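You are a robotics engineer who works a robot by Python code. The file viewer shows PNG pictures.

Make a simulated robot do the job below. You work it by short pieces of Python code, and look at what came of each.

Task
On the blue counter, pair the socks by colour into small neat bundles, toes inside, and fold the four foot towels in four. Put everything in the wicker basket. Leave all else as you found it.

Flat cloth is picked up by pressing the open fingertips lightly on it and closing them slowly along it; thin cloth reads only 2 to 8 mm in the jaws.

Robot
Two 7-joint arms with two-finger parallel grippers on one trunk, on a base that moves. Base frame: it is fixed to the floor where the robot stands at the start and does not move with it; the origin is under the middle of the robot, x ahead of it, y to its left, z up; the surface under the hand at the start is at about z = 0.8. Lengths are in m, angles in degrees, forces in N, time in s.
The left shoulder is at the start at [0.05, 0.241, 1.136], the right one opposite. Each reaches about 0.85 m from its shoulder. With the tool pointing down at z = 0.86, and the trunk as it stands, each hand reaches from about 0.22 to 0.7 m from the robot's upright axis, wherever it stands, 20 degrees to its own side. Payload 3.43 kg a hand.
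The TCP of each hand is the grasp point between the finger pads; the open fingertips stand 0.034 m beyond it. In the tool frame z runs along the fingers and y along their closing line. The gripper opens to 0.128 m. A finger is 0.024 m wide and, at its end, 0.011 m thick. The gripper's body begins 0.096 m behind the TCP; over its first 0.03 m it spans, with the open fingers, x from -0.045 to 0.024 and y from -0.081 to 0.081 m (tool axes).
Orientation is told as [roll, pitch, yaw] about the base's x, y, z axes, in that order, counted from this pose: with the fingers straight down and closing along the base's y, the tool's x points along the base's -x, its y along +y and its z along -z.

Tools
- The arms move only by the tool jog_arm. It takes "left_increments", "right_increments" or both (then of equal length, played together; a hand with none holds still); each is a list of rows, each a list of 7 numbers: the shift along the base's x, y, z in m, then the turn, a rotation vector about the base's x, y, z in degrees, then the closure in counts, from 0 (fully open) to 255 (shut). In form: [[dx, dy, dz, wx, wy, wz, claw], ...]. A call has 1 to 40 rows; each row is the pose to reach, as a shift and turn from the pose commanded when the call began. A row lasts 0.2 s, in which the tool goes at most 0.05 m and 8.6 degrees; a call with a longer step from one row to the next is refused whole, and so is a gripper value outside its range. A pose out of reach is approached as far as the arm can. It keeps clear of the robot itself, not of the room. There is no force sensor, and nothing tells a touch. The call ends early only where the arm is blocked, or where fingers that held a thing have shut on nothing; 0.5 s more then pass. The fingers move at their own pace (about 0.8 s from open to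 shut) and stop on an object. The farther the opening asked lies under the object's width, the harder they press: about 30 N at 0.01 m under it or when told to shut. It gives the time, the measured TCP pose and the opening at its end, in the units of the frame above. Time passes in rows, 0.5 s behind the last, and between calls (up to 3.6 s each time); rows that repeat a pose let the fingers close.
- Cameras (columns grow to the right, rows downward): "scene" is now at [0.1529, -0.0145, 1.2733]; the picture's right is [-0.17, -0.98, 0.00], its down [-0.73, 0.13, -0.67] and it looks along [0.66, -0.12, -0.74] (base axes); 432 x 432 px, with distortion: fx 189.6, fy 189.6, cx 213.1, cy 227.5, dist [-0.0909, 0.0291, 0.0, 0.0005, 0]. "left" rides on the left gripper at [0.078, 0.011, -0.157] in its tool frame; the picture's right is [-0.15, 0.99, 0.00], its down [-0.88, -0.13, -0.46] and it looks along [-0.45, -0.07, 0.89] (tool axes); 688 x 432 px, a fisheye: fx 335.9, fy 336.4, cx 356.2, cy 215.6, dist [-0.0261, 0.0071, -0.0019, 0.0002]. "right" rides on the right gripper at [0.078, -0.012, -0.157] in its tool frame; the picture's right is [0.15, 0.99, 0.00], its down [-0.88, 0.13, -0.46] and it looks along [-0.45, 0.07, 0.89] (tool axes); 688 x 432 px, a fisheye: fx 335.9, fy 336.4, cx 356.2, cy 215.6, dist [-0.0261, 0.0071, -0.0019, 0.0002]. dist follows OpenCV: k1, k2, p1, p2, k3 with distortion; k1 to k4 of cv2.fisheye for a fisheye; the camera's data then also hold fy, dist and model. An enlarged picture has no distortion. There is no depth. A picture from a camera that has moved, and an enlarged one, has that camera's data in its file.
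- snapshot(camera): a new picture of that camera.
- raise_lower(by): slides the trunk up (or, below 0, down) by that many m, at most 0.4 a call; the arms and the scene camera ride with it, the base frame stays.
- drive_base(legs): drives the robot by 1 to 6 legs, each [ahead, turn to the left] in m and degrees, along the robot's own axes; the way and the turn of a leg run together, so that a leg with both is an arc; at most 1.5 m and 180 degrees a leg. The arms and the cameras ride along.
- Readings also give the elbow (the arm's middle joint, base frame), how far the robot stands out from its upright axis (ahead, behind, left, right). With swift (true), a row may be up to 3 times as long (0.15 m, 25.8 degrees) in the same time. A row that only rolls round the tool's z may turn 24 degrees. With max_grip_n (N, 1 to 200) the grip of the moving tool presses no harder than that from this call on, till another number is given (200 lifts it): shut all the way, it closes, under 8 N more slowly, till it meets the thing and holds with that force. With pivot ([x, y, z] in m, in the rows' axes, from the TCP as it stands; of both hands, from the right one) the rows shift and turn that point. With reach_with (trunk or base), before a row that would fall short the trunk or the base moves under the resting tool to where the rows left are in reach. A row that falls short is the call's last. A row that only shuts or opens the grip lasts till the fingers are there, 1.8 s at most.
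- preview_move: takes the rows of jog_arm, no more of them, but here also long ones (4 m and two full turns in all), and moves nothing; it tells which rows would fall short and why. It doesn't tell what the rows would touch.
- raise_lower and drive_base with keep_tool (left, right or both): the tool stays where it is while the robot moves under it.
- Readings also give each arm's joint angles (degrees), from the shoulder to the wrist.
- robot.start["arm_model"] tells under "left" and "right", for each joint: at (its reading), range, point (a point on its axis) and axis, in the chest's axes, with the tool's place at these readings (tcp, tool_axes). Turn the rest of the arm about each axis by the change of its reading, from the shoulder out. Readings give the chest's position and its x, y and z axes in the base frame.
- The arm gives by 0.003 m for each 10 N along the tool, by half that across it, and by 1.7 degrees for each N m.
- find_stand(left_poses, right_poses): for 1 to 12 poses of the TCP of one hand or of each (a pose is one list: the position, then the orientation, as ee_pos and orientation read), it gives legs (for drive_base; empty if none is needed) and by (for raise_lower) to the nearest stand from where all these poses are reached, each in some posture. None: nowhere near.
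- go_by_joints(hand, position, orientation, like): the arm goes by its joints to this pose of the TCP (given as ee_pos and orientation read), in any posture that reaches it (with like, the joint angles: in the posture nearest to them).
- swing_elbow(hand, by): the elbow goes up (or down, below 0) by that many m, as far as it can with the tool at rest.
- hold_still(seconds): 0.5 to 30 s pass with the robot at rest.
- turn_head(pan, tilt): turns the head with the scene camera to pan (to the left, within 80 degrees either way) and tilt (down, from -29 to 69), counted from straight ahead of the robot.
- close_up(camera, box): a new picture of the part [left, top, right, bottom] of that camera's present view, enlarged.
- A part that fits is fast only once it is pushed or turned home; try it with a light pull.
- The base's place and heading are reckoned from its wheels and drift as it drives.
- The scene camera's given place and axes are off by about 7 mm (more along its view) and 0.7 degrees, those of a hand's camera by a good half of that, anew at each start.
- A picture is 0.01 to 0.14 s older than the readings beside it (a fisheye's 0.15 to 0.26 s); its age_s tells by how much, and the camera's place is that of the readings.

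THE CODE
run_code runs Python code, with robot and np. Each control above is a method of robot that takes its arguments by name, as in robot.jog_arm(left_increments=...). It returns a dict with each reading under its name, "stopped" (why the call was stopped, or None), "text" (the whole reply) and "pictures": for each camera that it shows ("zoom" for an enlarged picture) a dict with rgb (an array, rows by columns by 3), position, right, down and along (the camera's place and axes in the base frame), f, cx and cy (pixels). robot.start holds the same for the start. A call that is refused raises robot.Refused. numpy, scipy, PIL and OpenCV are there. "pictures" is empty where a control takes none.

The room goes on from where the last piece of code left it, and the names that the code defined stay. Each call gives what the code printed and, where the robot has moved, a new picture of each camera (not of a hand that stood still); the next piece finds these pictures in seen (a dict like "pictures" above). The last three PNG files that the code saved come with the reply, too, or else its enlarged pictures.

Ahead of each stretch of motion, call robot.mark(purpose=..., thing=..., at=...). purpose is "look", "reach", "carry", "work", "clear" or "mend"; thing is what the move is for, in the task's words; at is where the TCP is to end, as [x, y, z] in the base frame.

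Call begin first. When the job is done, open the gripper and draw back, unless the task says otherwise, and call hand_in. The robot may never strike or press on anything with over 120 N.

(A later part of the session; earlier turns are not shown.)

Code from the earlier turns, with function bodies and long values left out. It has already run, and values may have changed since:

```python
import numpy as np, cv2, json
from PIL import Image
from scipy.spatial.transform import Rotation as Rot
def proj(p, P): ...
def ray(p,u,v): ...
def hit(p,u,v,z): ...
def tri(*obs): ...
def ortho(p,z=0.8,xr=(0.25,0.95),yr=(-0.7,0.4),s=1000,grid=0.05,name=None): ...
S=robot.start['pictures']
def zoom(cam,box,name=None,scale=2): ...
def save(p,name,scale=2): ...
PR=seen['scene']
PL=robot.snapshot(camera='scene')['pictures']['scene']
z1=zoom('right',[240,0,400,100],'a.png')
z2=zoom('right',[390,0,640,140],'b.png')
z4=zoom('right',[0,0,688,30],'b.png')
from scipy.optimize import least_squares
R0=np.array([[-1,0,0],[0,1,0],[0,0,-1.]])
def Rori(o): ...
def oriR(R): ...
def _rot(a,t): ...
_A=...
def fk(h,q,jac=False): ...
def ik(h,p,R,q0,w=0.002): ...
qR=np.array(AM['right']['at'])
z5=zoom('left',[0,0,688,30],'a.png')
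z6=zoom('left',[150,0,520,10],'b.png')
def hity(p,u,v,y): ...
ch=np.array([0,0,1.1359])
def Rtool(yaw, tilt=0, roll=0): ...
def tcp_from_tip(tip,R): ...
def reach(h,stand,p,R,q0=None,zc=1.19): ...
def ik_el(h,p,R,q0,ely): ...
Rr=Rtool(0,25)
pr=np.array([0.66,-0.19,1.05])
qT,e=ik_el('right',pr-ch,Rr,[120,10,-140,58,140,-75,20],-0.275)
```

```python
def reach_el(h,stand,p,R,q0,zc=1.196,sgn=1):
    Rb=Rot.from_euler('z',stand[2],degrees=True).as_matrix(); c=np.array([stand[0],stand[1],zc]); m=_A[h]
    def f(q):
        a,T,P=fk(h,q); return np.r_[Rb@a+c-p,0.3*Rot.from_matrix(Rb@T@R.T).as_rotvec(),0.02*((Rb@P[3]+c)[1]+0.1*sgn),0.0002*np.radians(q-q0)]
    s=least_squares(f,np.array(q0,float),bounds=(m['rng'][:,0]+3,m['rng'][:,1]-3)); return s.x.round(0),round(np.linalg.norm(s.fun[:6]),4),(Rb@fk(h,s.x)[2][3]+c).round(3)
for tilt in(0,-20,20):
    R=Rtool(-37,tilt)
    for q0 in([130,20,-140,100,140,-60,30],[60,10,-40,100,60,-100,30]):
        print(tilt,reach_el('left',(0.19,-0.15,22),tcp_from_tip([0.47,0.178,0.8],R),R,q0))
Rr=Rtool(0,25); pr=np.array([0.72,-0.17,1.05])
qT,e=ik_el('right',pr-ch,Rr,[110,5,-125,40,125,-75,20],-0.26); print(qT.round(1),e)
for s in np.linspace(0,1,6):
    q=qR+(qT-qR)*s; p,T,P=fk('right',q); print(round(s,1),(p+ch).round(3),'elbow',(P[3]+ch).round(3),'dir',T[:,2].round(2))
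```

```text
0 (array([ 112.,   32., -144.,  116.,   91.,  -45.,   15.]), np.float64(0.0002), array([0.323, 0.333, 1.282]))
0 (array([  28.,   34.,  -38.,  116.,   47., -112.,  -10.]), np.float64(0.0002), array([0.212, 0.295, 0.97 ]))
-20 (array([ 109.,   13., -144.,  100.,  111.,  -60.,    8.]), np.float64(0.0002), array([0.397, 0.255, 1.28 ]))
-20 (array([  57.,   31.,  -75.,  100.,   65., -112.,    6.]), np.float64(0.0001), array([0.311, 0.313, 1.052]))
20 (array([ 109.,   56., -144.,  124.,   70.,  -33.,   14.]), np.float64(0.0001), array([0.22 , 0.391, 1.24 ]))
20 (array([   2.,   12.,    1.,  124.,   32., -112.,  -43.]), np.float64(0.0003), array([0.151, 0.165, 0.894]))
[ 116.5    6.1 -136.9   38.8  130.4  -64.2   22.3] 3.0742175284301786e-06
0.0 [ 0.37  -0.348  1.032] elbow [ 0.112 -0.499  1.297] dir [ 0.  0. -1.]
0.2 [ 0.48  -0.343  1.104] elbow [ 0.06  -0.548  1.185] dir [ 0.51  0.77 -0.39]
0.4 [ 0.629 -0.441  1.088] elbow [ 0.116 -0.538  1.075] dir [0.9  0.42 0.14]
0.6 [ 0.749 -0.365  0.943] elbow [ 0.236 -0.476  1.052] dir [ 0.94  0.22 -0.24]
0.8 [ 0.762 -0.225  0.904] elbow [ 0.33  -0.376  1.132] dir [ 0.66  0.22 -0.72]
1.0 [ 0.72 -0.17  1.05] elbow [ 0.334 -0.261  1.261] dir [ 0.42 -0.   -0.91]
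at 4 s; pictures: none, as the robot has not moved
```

```python
w=ray(PR,595/3,228/3); t=np.hypot(0.456-PR['position'][0],-0.855-PR['position'][1])/np.hypot(w[0],w[1]); print('bottle top',PR['position']+t*w)
ST=dict(robot.start)
def upd(r):
    for k,v in r.items():
        if k not in('pictures',): ST[k]=v
    return r
def brief(r=None):
    r=r or ST
    print('t',r.get('time_s'),'stopped',r.get('stopped'),'| base',r.get('robot x, y, heading'),'chest',r.get('chest position'))
    for h in('left','right'):
        print(h,r.get(h+'_ee_pos'),r.get(h+'_orientation'),'open',r.get(h+'_opening'),'elbow',r.get(h+'_elbow'),'q',r.get(h+'_joint angles'))
pr=np.array([0.72,-0.17,1.07])
qT,e=ik_el('right',pr-ch,Rr,[110,5,-125,40,125,-75,20],-0.26); print(qT.round(1),e)
robot.mark(purpose='reach',thing='socks on the blue counter',at=[0.72,-0.17,1.13])
upd(robot.turn_head(pan=0,tilt=48))
r=upd(robot.raise_lower(by=0.06)); brief()
r=upd(robot.go_by_joints(hand='right',position=(pr+[0,0,0.06]).tolist(),orientation=oriR(Rr).tolist(),like=qT.tolist())); print(r['text'])
```

```text
bottle top [ 0.44246686 -0.86108062  1.0329695 ]
[ 115.8    6.4 -130.5   35.3  125.2  -68.7   21.8] 1.6301965687757235e-06
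t 7.1 stopped None | base [0.0002, 0.0027, -0.1] chest [0.0002, -0.0001, 1.1957]
left [0.5074, 0.0223, 1.0389] [0.0, 0.1, 0.0] open 0.1282 elbow [0.357, 0.277, 1.223] q [94.5, 10.4, -81.8, 73.3, 91.7, -100.0, 63.4]
right [0.3701, -0.3478, 1.0915] [0.0, 0.1, -0.1] open 0.1282 elbow [0.112, -0.499, 1.357] q [-15.0, 122.2, 23.7, 114.8, -59.3, 82.4, -146.3]
time_s: 12.3
left_ee_pos: [0.5073, 0.0226, 1.0397]
left_orientation: [0.0, 0.0, 0.0]
left_opening: 0.1282
left_joint angles: [94.8, 10.4, -82.1, 73.2, 92.1, -99.8, 63.4]
left_elbow: [0.357, 0.277, 1.224]
right_ee_pos: [0.7204, -0.1701, 1.1306]
right_orientation: [-0.1, -24.9, 0.0]
right_opening: 0.1282
right_joint angles: [114.4, 6.9, -125.5, 34.4, 120.2, -70.5, 22.3]
right_elbow: [0.337, -0.262, 1.313]
trunk travel left (down, up): [-0.367, 0.034]
robot x, y, heading: [0.0002, 0.0027, -0.1]
stands out: [0.75, 0.28, 0.34, 0.33]
chest position: [0.0, 0.0002, 1.1955]
chest axes: [[1.0, 0.0, 0.0], [0.0, 1.0, -0.0003], [0.0, 0.0003, 1.0]]
head pan, tilt: [-0.1, 48.1]
at 12 s; pictures: scene, right, left
```

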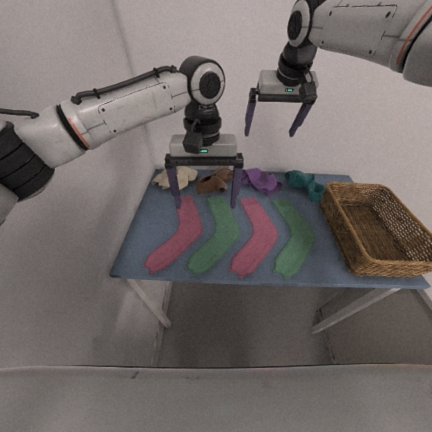

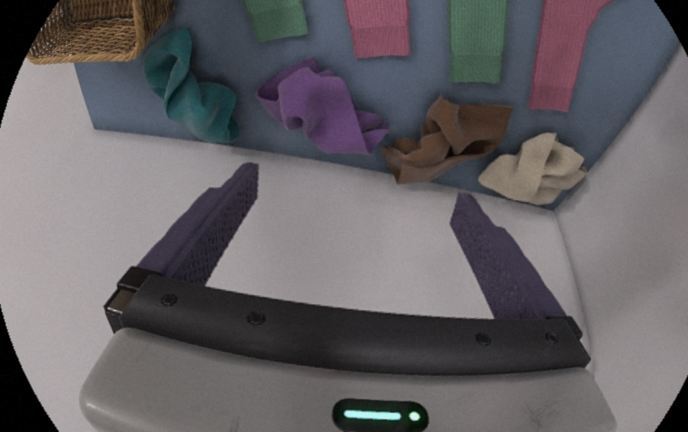

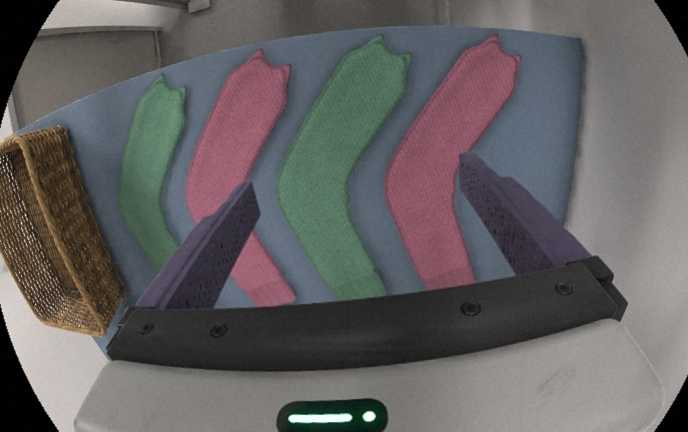

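```python
A1={k:v for k,v in seen.items()}
zt=[zoom('right',b) for b in ([460,95,610,245],[375,65,525,215],[248,35,398,185],[120,12,270,162])]
def mosaic(ims,name,cols=2):
    ims=[i['rgb'] if isinstance(i,dict) else i for i in ims]
    while len(ims)%cols: ims.append(np.zeros_like(ims[0]))
    Image.fromarray(np.vstack([np.hstack(ims[i:i+cols]) for i in range(0,len(ims),cols)])).save(name)
mosaic(zt,'a.png')
zw=zoom('right',[0,0,688,30])
ortho(zw,xr=(0.55,1.1),yr=(-0.75,0.4),s=1200,name='b.png')
A1['zr']=zw; A1['zl']=zoom('left',[100,0,600,330]); A1['zs']=zoom('scene',[105,120,345,330]); save(A1['zs'],'c.png',3)
```

```text
at 12 s; pictures: a.png, b.png, c.png
```

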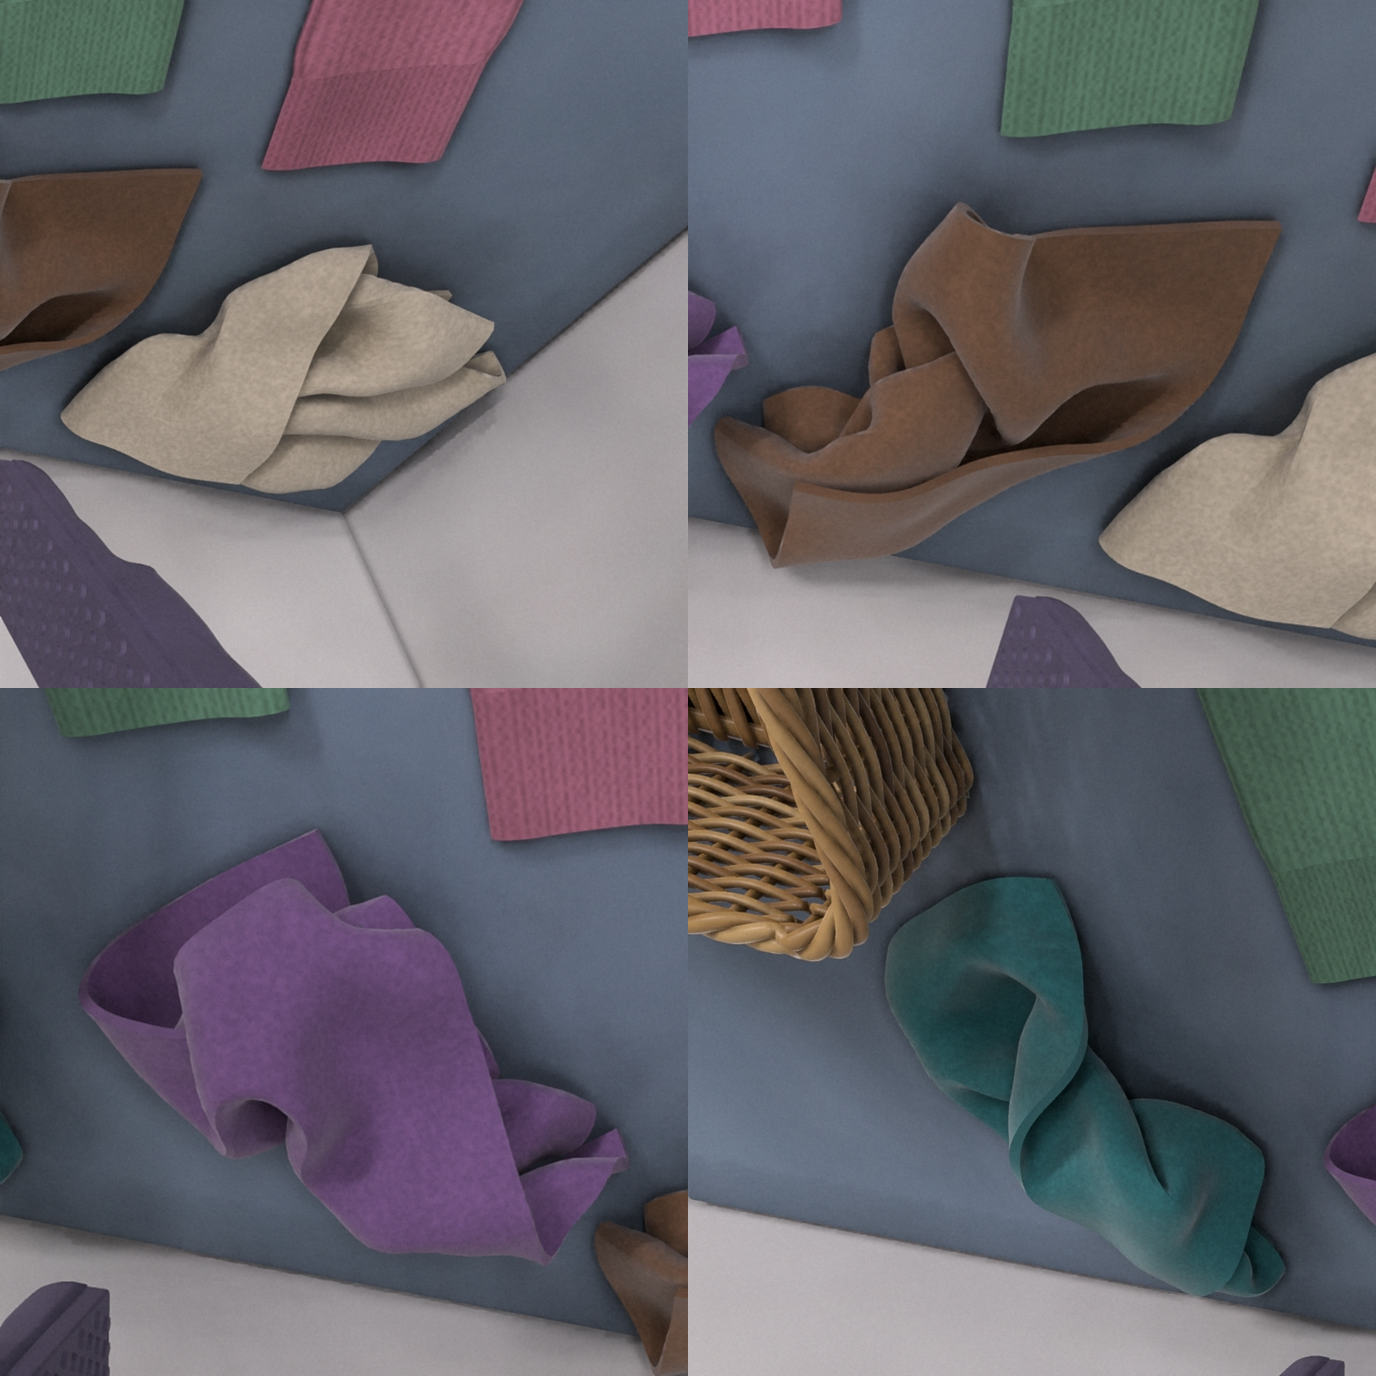

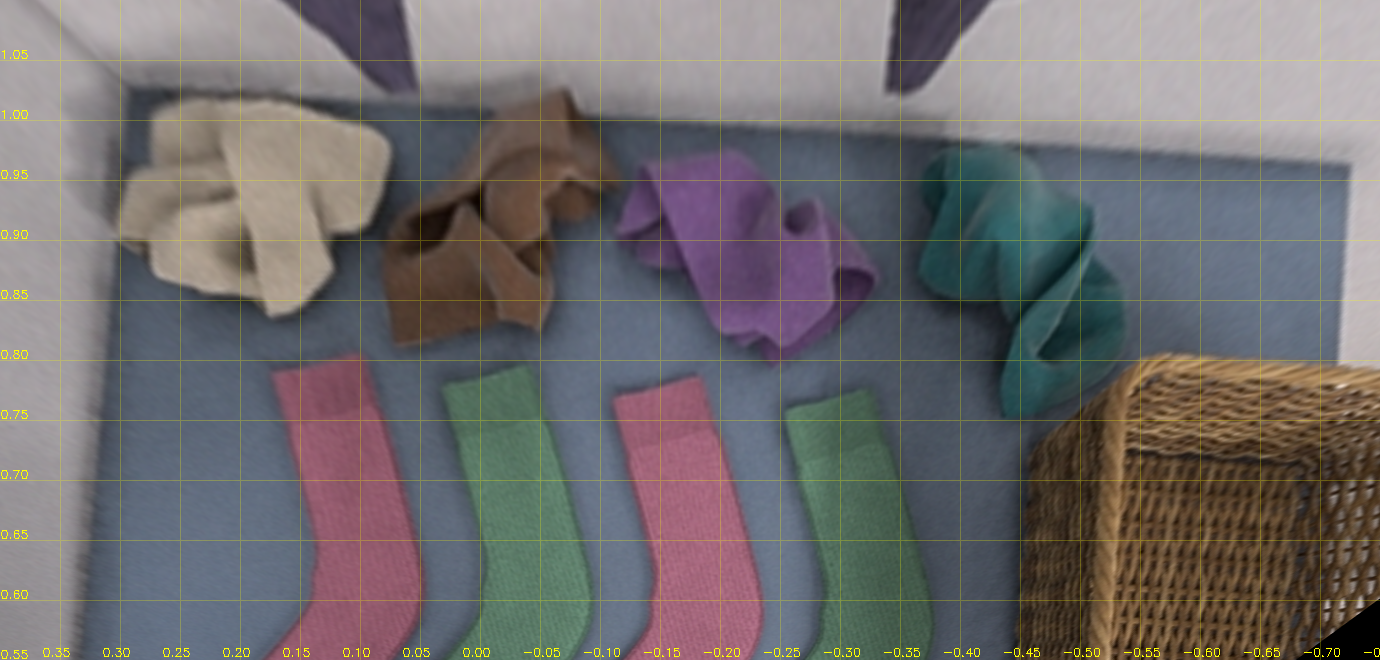

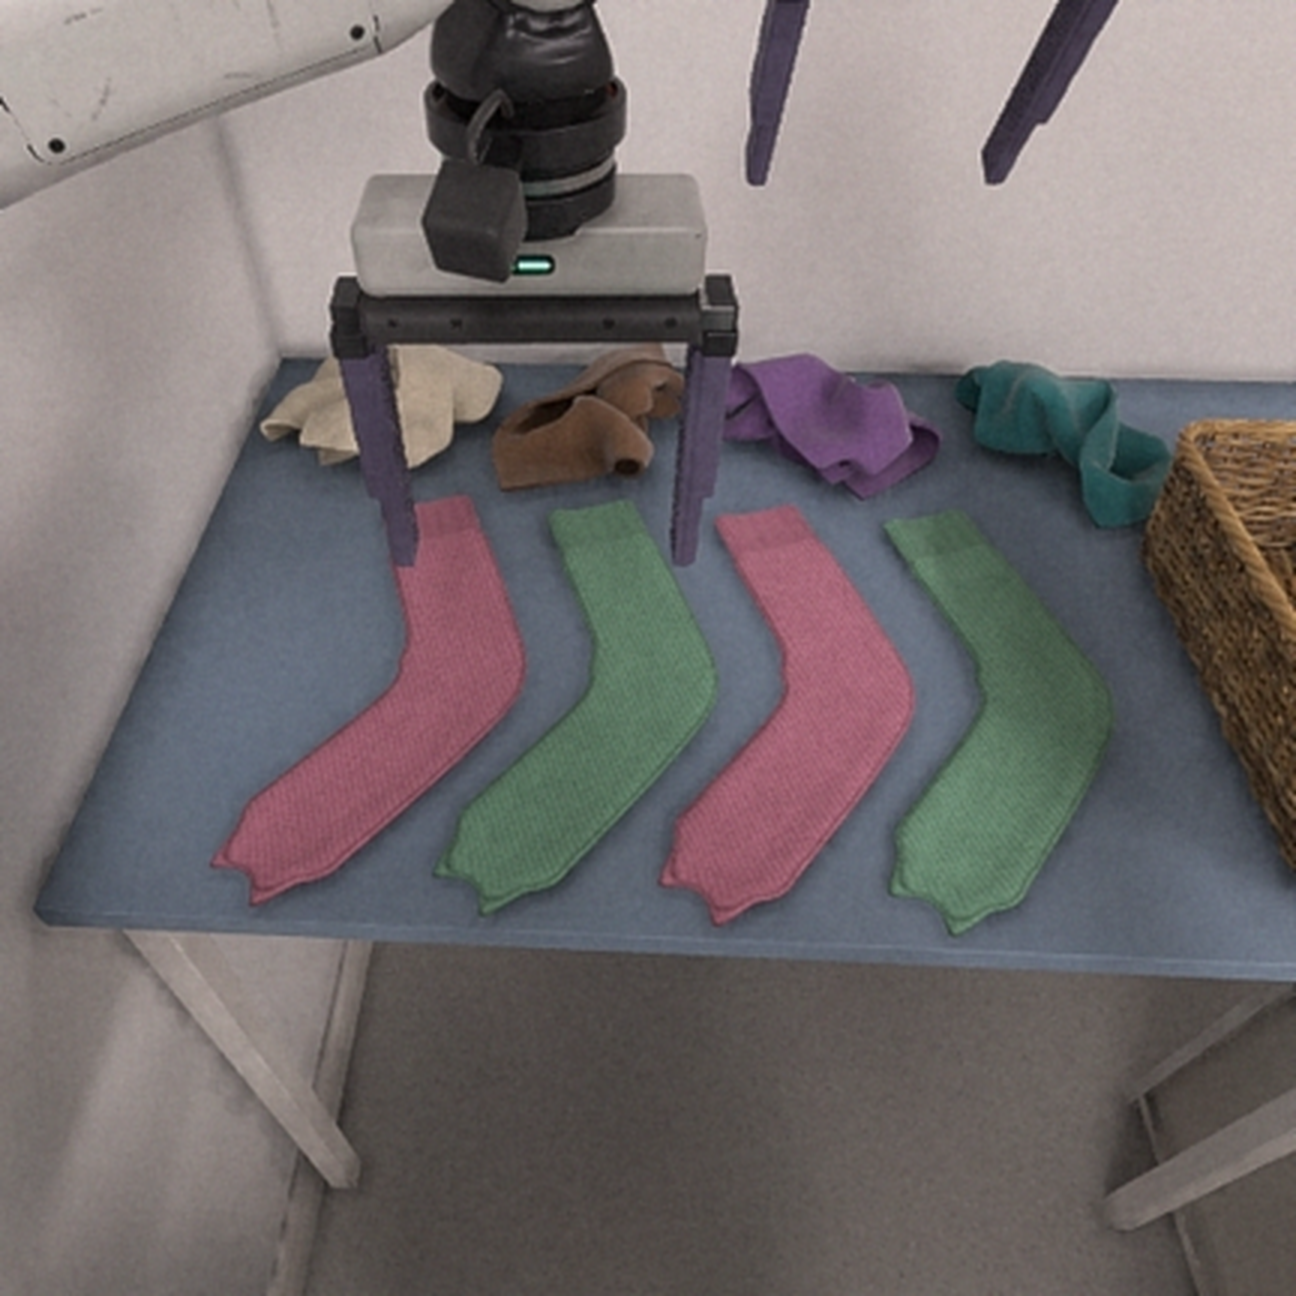

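```python
robot.mark(purpose='reach',thing='socks on the blue counter',at=[0.66,-0.15,1.04])
r=upd(robot.drive_base(legs=[[0,-46],[0.22,0],[0,45]])); print(r['text'])
```

```text
time_s: 18.2
left_ee_pos: [0.668, -0.1633, 1.0393]
left_orientation: [0.0, 0.1, -2.4]
left_opening: 0.1282
left_joint angles: [94.7, 10.3, -82.0, 73.1, 92.0, -99.8, 63.3]
left_elbow: [0.528, 0.098, 1.224]
right_ee_pos: [0.8728, -0.3637, 1.1296]
right_orientation: [0.1, -25.0, -2.3]
right_opening: 0.1282
right_joint angles: [114.3, 7.3, -124.9, 34.9, 119.7, -70.3, 22.5]
right_elbow: [0.486, -0.442, 1.313]
trunk travel left (down, up): [-0.367, 0.034]
robot x, y, heading: [0.1601, -0.1628, -2.3]
stands out: [0.75, 0.28, 0.34, 0.34]
chest position: [0.1599, -0.1646, 1.1955]
chest axes: [[0.9992, -0.0408, 0.0], [0.0408, 0.9992, 0.0003], [0.0, -0.0003, 1.0]]
head pan, tilt: [-0.1, 48.1]
at 18 s; pictures: scene, right, left
```

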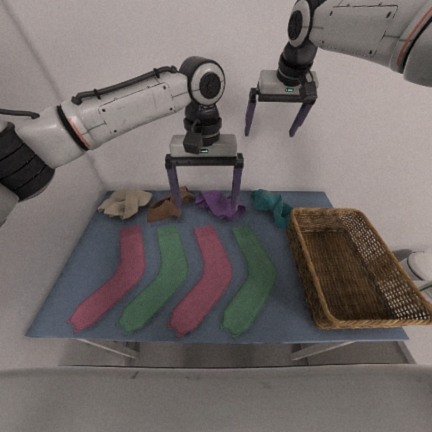

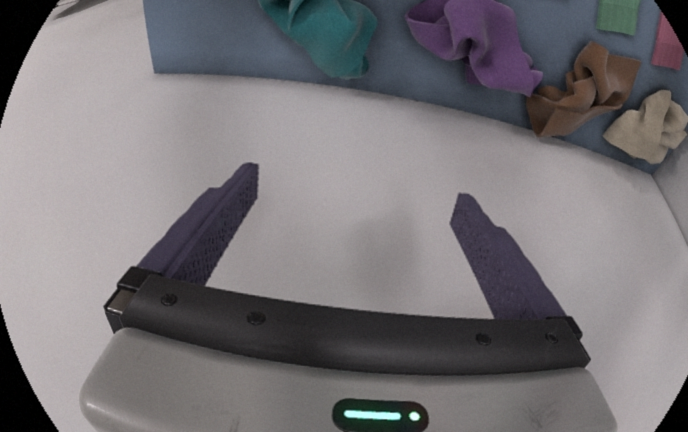

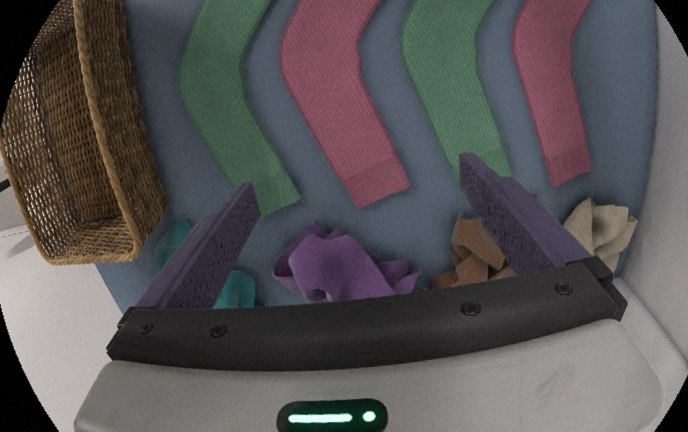

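```python
B1=dict(seen)
B1['zl']=zoom('left',[0,0,688,30]); B1['zr']=zoom('right',[0,0,688,30]); B1['zs']=zoom('scene',[50,160,290,400]); B1['zs2']=zoom('scene',[150,200,300,350]); B1['zs3']=zoom('scene',[55,200,205,350])
views=[('scene',0,S['scene']),('left',0,S['left']),('right',0,S['right']),('left',0,z5),('left',0,z6),('right',0,z4),
       ('left',0,A1['left']),('right',0,A1['right']),('right',0,A1['zr']),('left',0,A1['zl']),('scene',0,A1['zs']),('scene',0,PR),('scene',0,PL),
       ('left',1,B1['left']),('left',1,B1['zl']),('right',1,B1['zr']),('right',1,B1['right']),('scene',1,B1['zs']),('scene',1,B1['zs2']),('scene',1,B1['zs3'])]
XR=(0.3,0.9);YR=(-0.5,0.35)
def sockmap(p):
    im=ortho(p,z=0.803,xr=XR,yr=YR,grid=0).astype(np.float32)
    im=cv2.GaussianBlur(im,(0,0),1.0); s=im.sum(-1)+1
    r,g,b=[im[...,i]/s for i in range(3)]
    pink=np.clip((r-g-0.02)/0.1,0,1)*(b>g-0.03); green=np.clip((g-(r+b)/2-0.015)/0.045,0,1)
    return (pink-green).astype(np.float32)
M=[sockmap(v[2]) for v in views]
mosaic([cv2.resize(((m+1)*127).astype(np.uint8),None,fx=0.4,fy=0.4) for m in M],'a.png',4)
ortho(B1['zs'],xr=(0.3,1.05),yr=(-0.55,0.4),s=1300,name='b.png')
ortho(B1['zl'],xr=(0.3,1.05),yr=(-0.55,0.4),s=1300,name='c.png')
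```

```text
at 18 s; pictures: a.png, b.png, c.png
```

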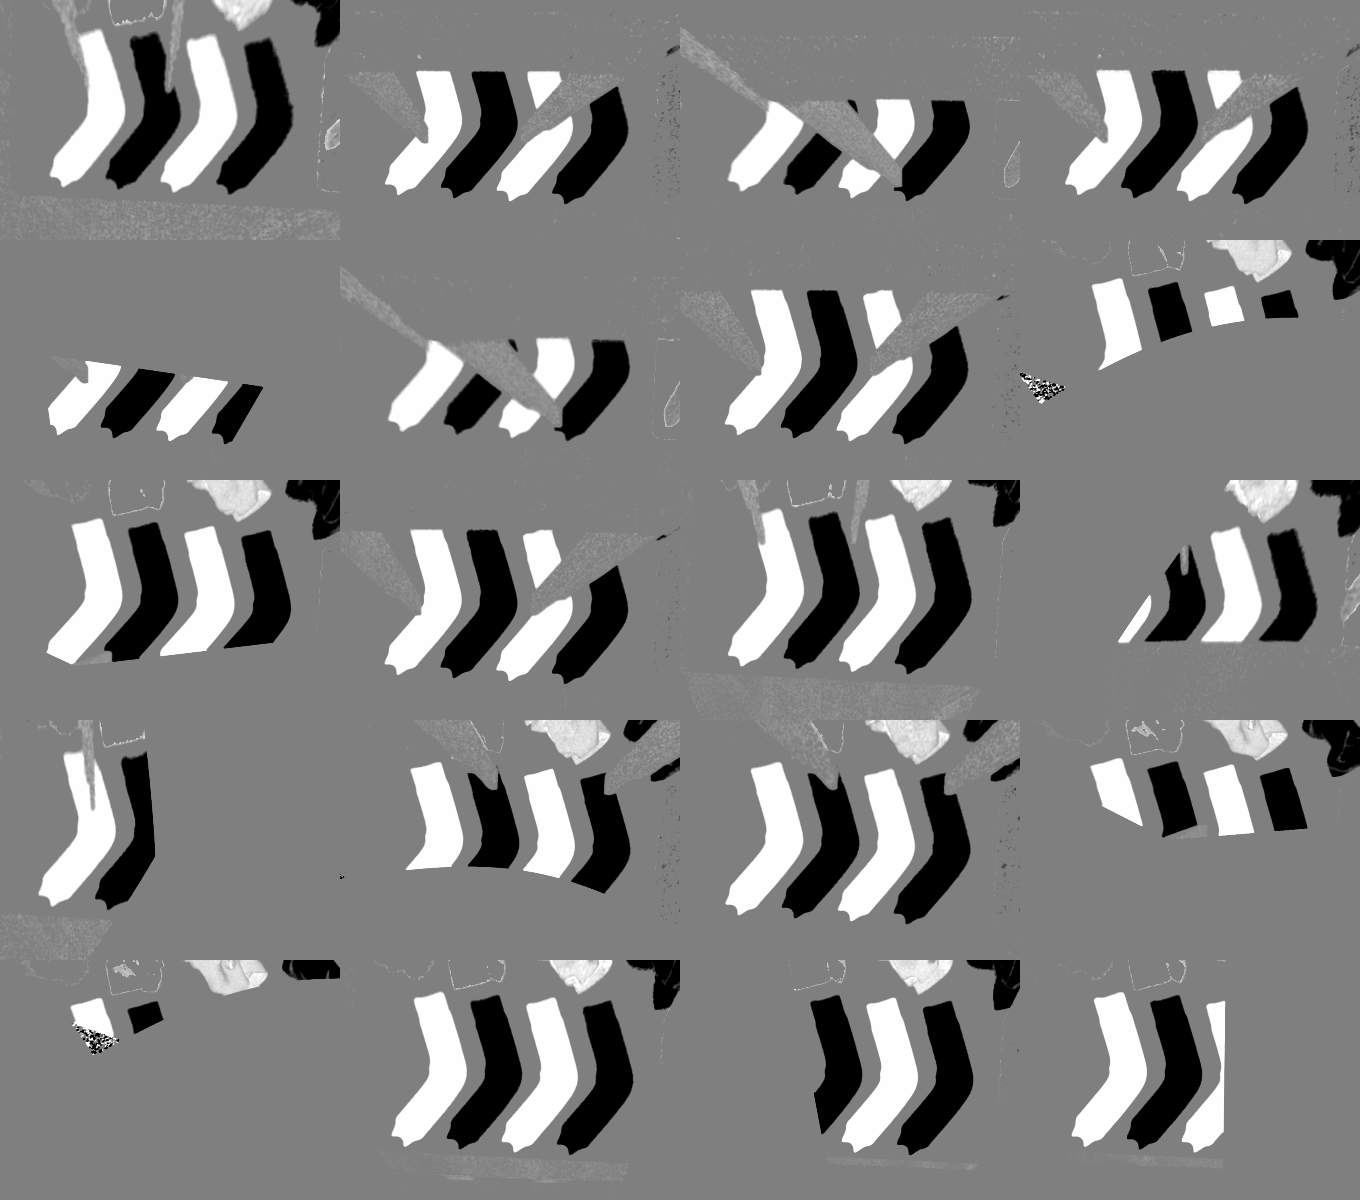

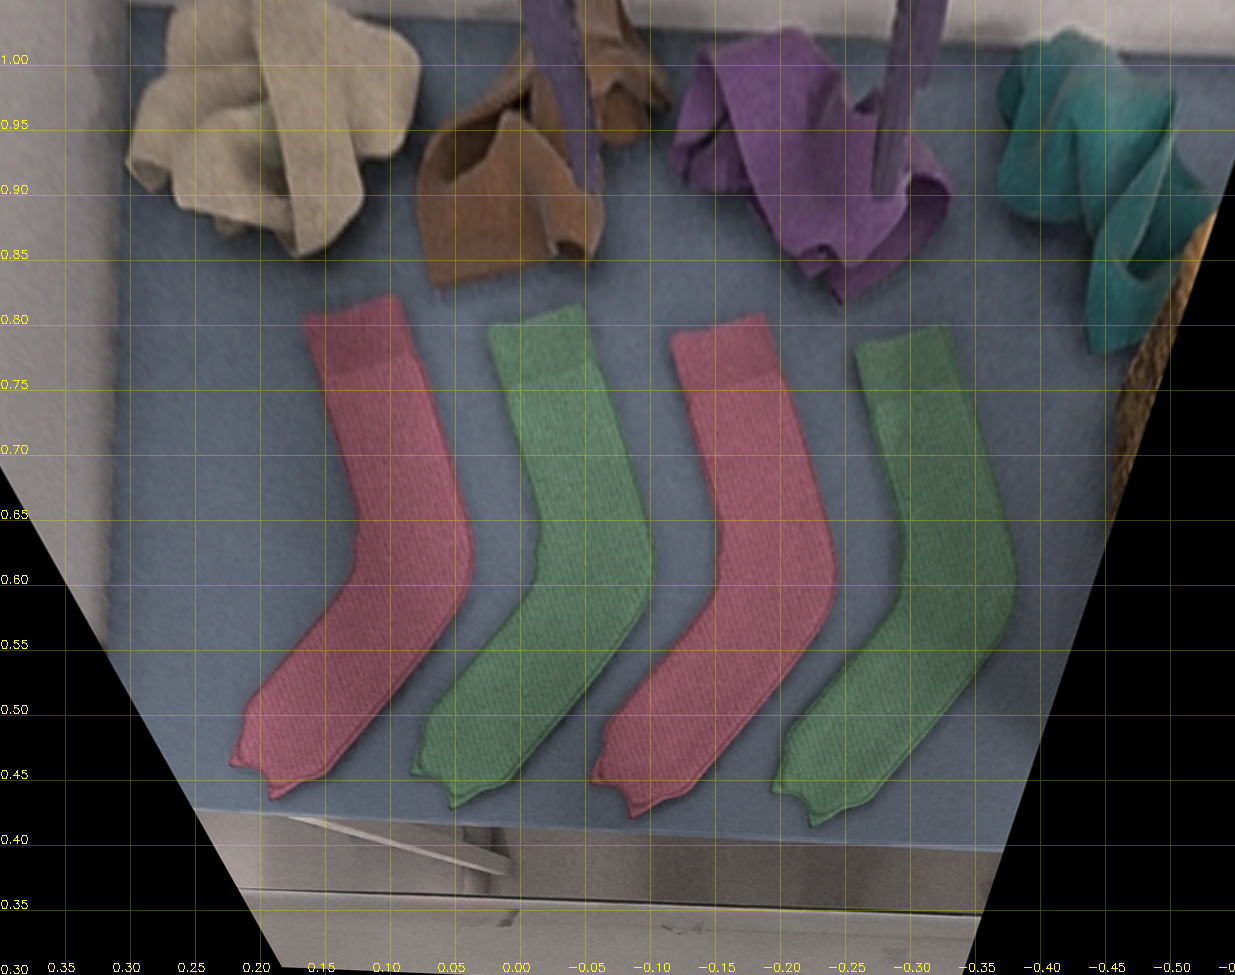

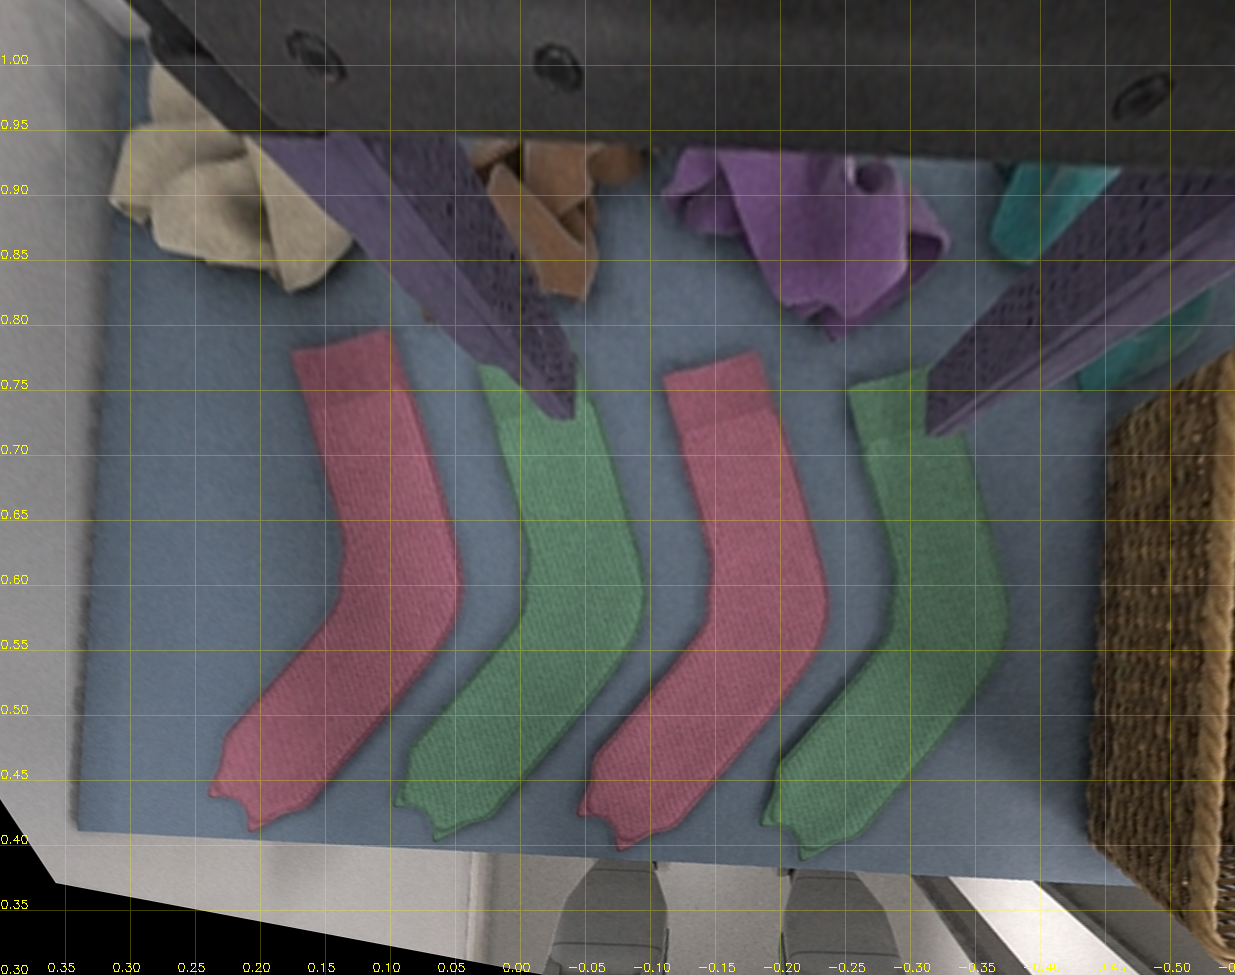

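```python
f1=zoom('left',[225,170,285,230]); f2=zoom('left',[440,135,500,195]); f3=zoom('right',[220,145,280,205]); f4=zoom('right',[435,180,495,240])
mosaic([f1,f2,f3,f4],'a.png')
g1=zoom('scene',[160,170,250,230]); g2=zoom('scene',[235,90,310,150])
mosaic([cv2.resize(g1['rgb'],None,fx=2,fy=2,interpolation=cv2.INTER_CUBIC),cv2.resize(g2['rgb'],None,fx=2,fy=2,interpolation=cv2.INTER_CUBIC)],'b.png')
def tool(h,st=None):
    st=st or ST
    return np.array(st[h+'_ee_pos']),Rori(st[h+'_orientation'])
for h,ps in(('left',[f1,f2,g1]),('right',[f3,f4,g2])):
    p0,R=tool(h)
    for p in ps:
        print(h,[ (proj(p,p0+R@np.array([x,y,0.034]))*(2 if p['rgb'].shape[0]==432 else 1)).round(0).tolist() for y in(-0.0641,0.0641) for x in(-0.012,0.012)])
```

```text
left [[408.0, 487.0], [325.0, 223.0], [1950.0, 283.0], [1949.0, -4.0]]
left [[-1334.0, 777.0], [-1417.0, 513.0], [209.0, 573.0], [207.0, 286.0]]
left [[664.0, 502.0], [669.0, 563.0], [192.0, 502.0], [181.0, 563.0]]
right [[391.0, 498.0], [393.0, 213.0], [1926.0, 705.0], [2008.0, 443.0]]
right [[-1343.0, 212.0], [-1341.0, -73.0], [192.0, 419.0], [274.0, 157.0]]
right [[599.0, 604.0], [610.0, 675.0], [138.0, 604.0], [143.0, 675.0]]
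at 18 s; pictures: a.png, b.png
```

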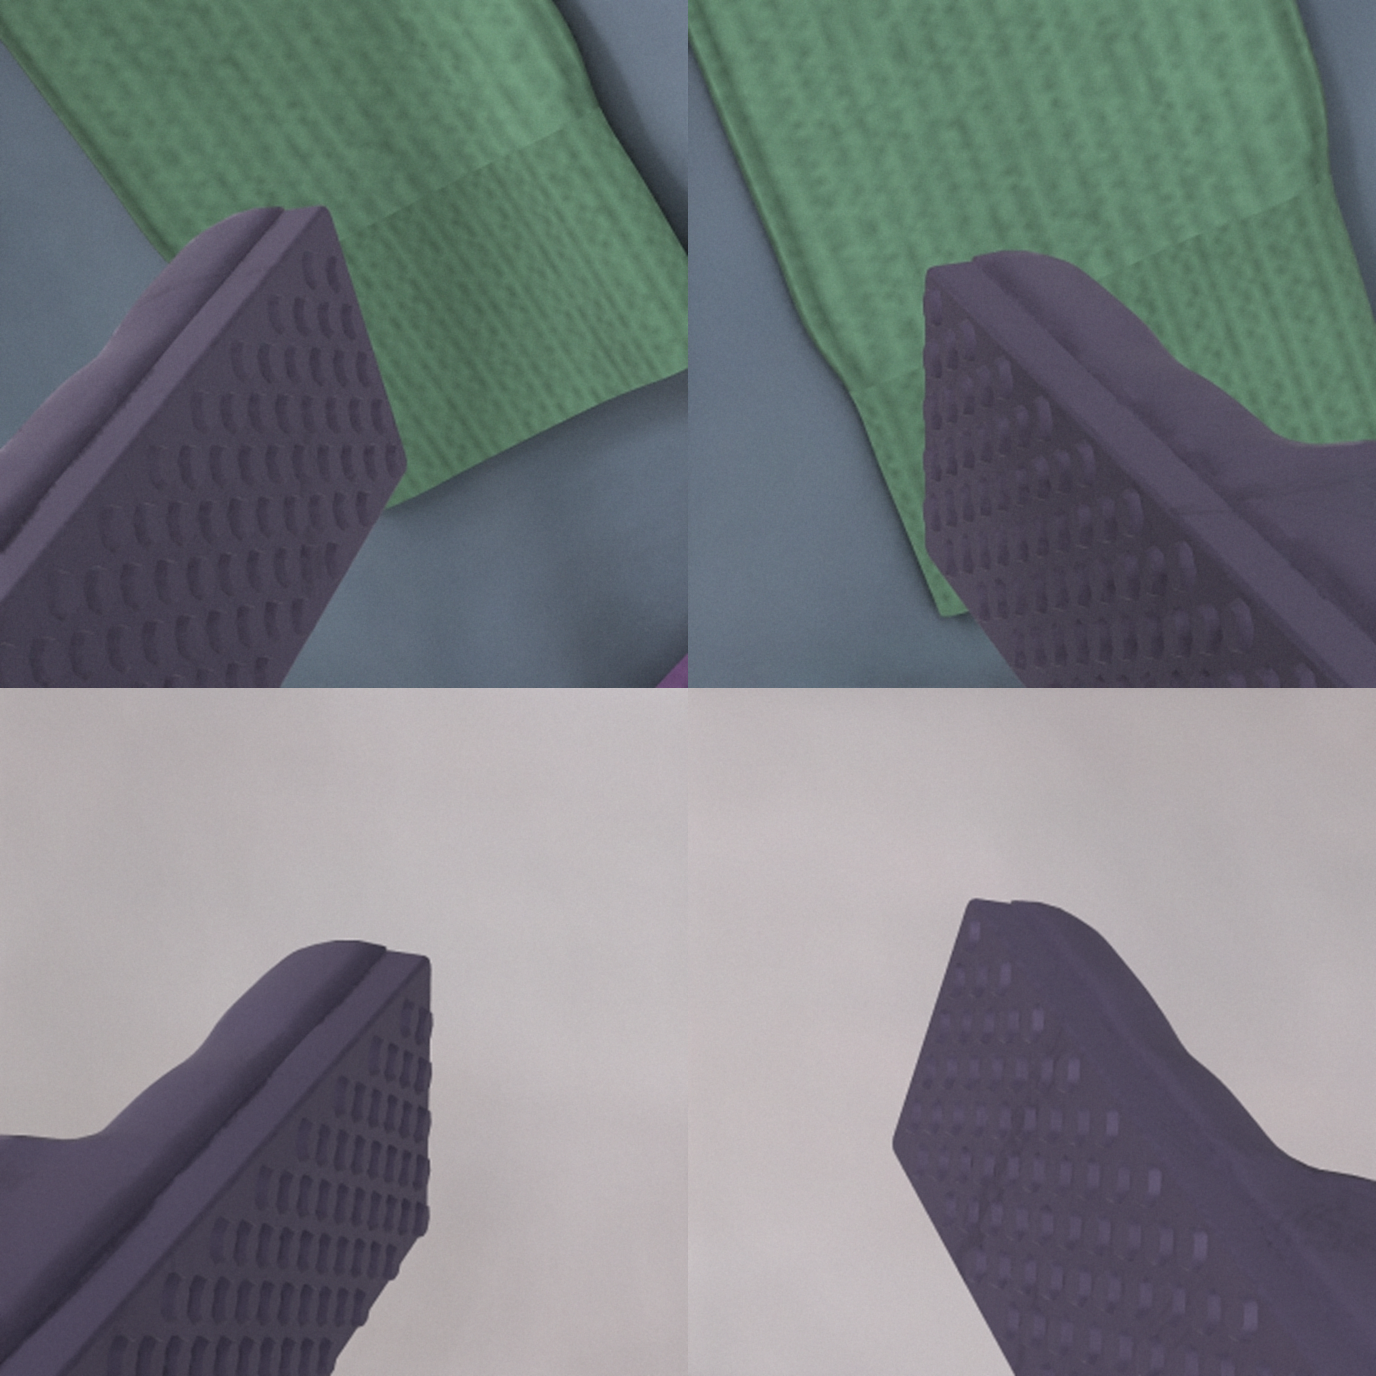

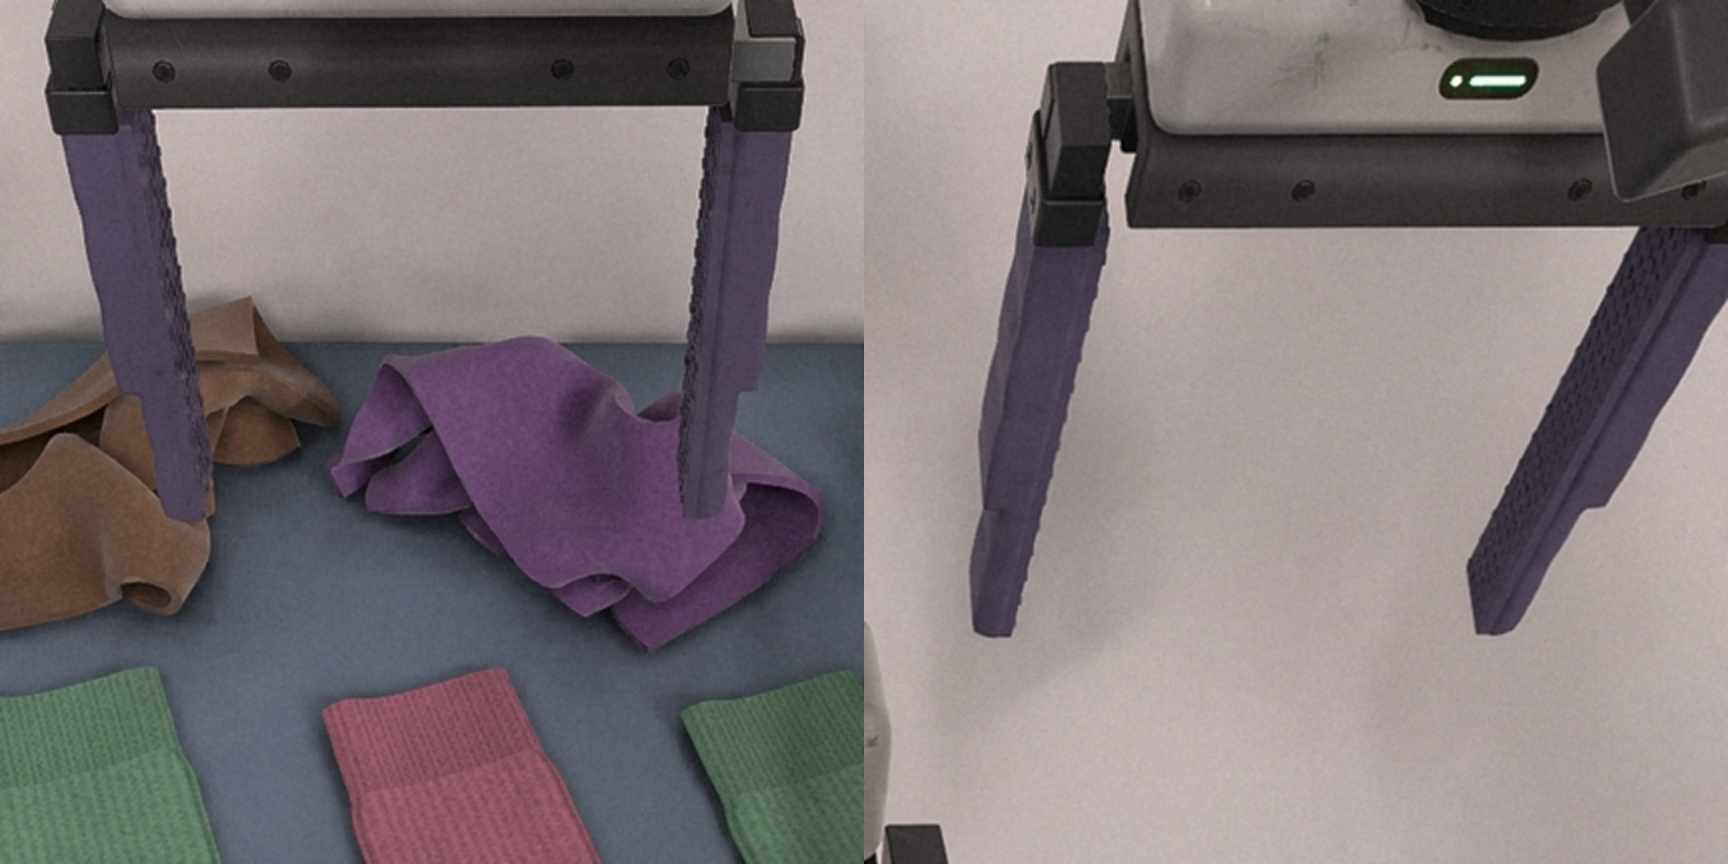

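```python
ref=M[17]
def w2p(x,y): return int(round((YR[1]-y)*1000)),int(round((XR[1]-x)*1000))
KP=[]
for i,(dy,dx) in enumerate([(0,0),(-0.139,-0.007),(-0.278,-0.015),(-0.417,-0.022)]):
    KP+=[(0.46+dx,0.195+dy,30),(0.81+dx,0.155+dy,18),(0.815+dx,0.10+dy,18),(0.60+dx,0.09+dy,58)]
obs=[]
for vi,(cam,ep,p) in enumerate(views):
    for k,(x,y,h) in enumerate(KP):
        c,r_=w2p(x,y); T=ref[r_-h:r_+h+1,c-h:c+h+1]; m=42
        r0=max(r_-h-m,0);c0=max(c-h-m,0)
        W=M[vi][r0:r_+h+m+1,c0:c+h+m+1]
        res=cv2.matchTemplate(W,T,cv2.TM_SQDIFF)/T.size; mn,_,loc,_=cv2.minMaxLoc(res)
        if mn<(0.012 if h>20 else 0.015):
            X=np.array([XR[1]-(r0+loc[1]+h)/1000,YR[1]-(c0+loc[0]+h)/1000,0.803]); uv=proj(p,X)
            H,Wd=p['rgb'].shape[:2]
            if 8<uv[0]<Wd-8 and 8<uv[1]<H-8: obs.append((vi,k,uv))
print(len(obs))
fobs=[('left',f1,'left',(-0.012,-0.0641),(406,468)),('left',f1,'left',(0.012,-0.0641),(327,205)),('left',f2,'left',(-0.012,0.0641),(238,550)),('left',f2,'left',(0.012,0.0641),(240,268)),
('right',f3,'right',(-0.012,-0.0641),(428,544)),('right',f3,'right',(0.012,-0.0641),(430,270)),('right',f4,'right',(-0.012,0.0641),(204,458)),('right',f4,'right',(0.012,0.0641),(283,210)),
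('scene',g1,'left',(0.012,-0.0641),(342,259.5)),('scene',g1,'left',(0.012,0.0641),(101,260.5)),('scene',g2,'right',(0.012,-0.0641),(306,317)),('scene',g2,'right',(-0.012,-0.0641),(301.5,283)),('scene',g2,'right',(0.012,0.0641),(74,318.5))]
TP={h:tool(h) for h in('left','right')}
CAL={c:np.zeros(6) for c in('scene','left','right')}
def corr(p,c):
    B=np.stack([p['right'],p['down'],p['along']],1); q=dict(p)
    q['position']=p['position']+B@c[:3]; B2=B@Rot.from_rotvec(c[3:]).as_matrix()
    q['right'],q['down'],q['along']=B2.T; return q
rays_c=[np.stack([views[vi][2][a] for a in('right','down','along')])@ray(views[vi][2],*uv) for vi,k,uv in obs]
frays=[np.stack([p[a] for a in('right','down','along')])@ray(p,*uv) for cam,p,h,xy,uv in fobs]
def resid(v,full=False):
    C={'scene':v[:6],'left':v[6:12],'right':v[12:18]}; d=v[18:21]; z=v[21]; P=np.c_[v[22:].reshape(-1,2),np.full(len(KP),z)]
    Rz=Rot.from_euler('z',d[2]).as_matrix(); P0=(P-[0.6,0,0])@Rz.T+[0.6+d[0],d[1],0]
    V=[corr(p,C[c]) for c,e,p in views]; out=[]
    for (vi,k,uv),rc in zip(obs,rays_c):
        p=V[vi]; w=rc[0]*p['right']+rc[1]*p['down']+rc[2]*p['along']; X=(P if views[vi][1] else P0)[k]
        t=(z-p['position'][2])/w[2]; out+=list((p['position']+t*w-X)[:2]/0.0012)
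    for (cam,p,h,xy,uv),rc in zip(fobs,frays):
        p=corr(p,C[cam]); w=rc[0]*p['right']+rc[1]*p['down']+rc[2]*p['along']; X=TP[h][0]+TP[h][1]@np.array([xy[0],xy[1],0.034])
        out+=list(np.cross(X-p['position'],w)/(0.0008 if cam=='scene' else 0.0005))
    for c,s in(('scene',1),('left',0.55),('right',0.55)): out+=list(C[c]/(s*np.array([.006,.006,.01,.012,.012,.012])))
    out+=list(d/[0.01,0.01,0.02])
    return np.array(out)
v0=np.r_[np.zeros(21),0.803,np.array([k[:2] for k in KP]).ravel()]
sol=least_squares(resid,v0,loss='soft_l1',x_scale=0.001); v=sol.x
CAL={'scene':v[:6],'left':v[6:12],'right':v[12:18]}
for c in CAL: print(c,(CAL[c][:3]*1000).round(1),np.degrees(CAL[c][3:]).round(2))
print('drift',v[18:21],'z',v[21],'rms',np.sqrt(np.mean(sol.fun**2)),np.median(abs(sol.fun)))
print('sd z',np.sqrt(np.linalg.inv(sol.jac.T@sol.jac)[21,21]))
_zoom=zoom
def zoom(cam,box,name=None,scale=2): return corr(_zoom(cam,box,name,scale),CAL[cam])
def snap(cam): return corr(robot.snapshot(camera=cam)['pictures'][cam],CAL[cam])
a=ortho(corr(B1['zs'],CAL['scene']),z=v[21],xr=(0.3,1.05),yr=(-0.55,0.4),s=1300); b=ortho(corr(B1['zl'],CAL['left']),z=v[21],xr=(0.3,1.05),yr=(-0.55,0.4),s=1300)
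Image.fromarray(cv2.addWeighted(a,0.5,b,0.5,0)).save('a.png')
```

```text
173
scene [ -5.9   0.1 -12.7] [-1.45  0.3   0.28]
left [-0.6  1.1  1.1] [-0.24 -0.27 -0.08]
right [-3.2 -4.5 -1.1] [-0.14  0.52 -0.16]
drift [ 0.00054507  0.00273805 -0.00216032] z 0.8026072896354746 rms 1.2326689158433286 0.4518575298061619
sd z 0.0010667922898907275
at 18 s; pictures: a.png
```

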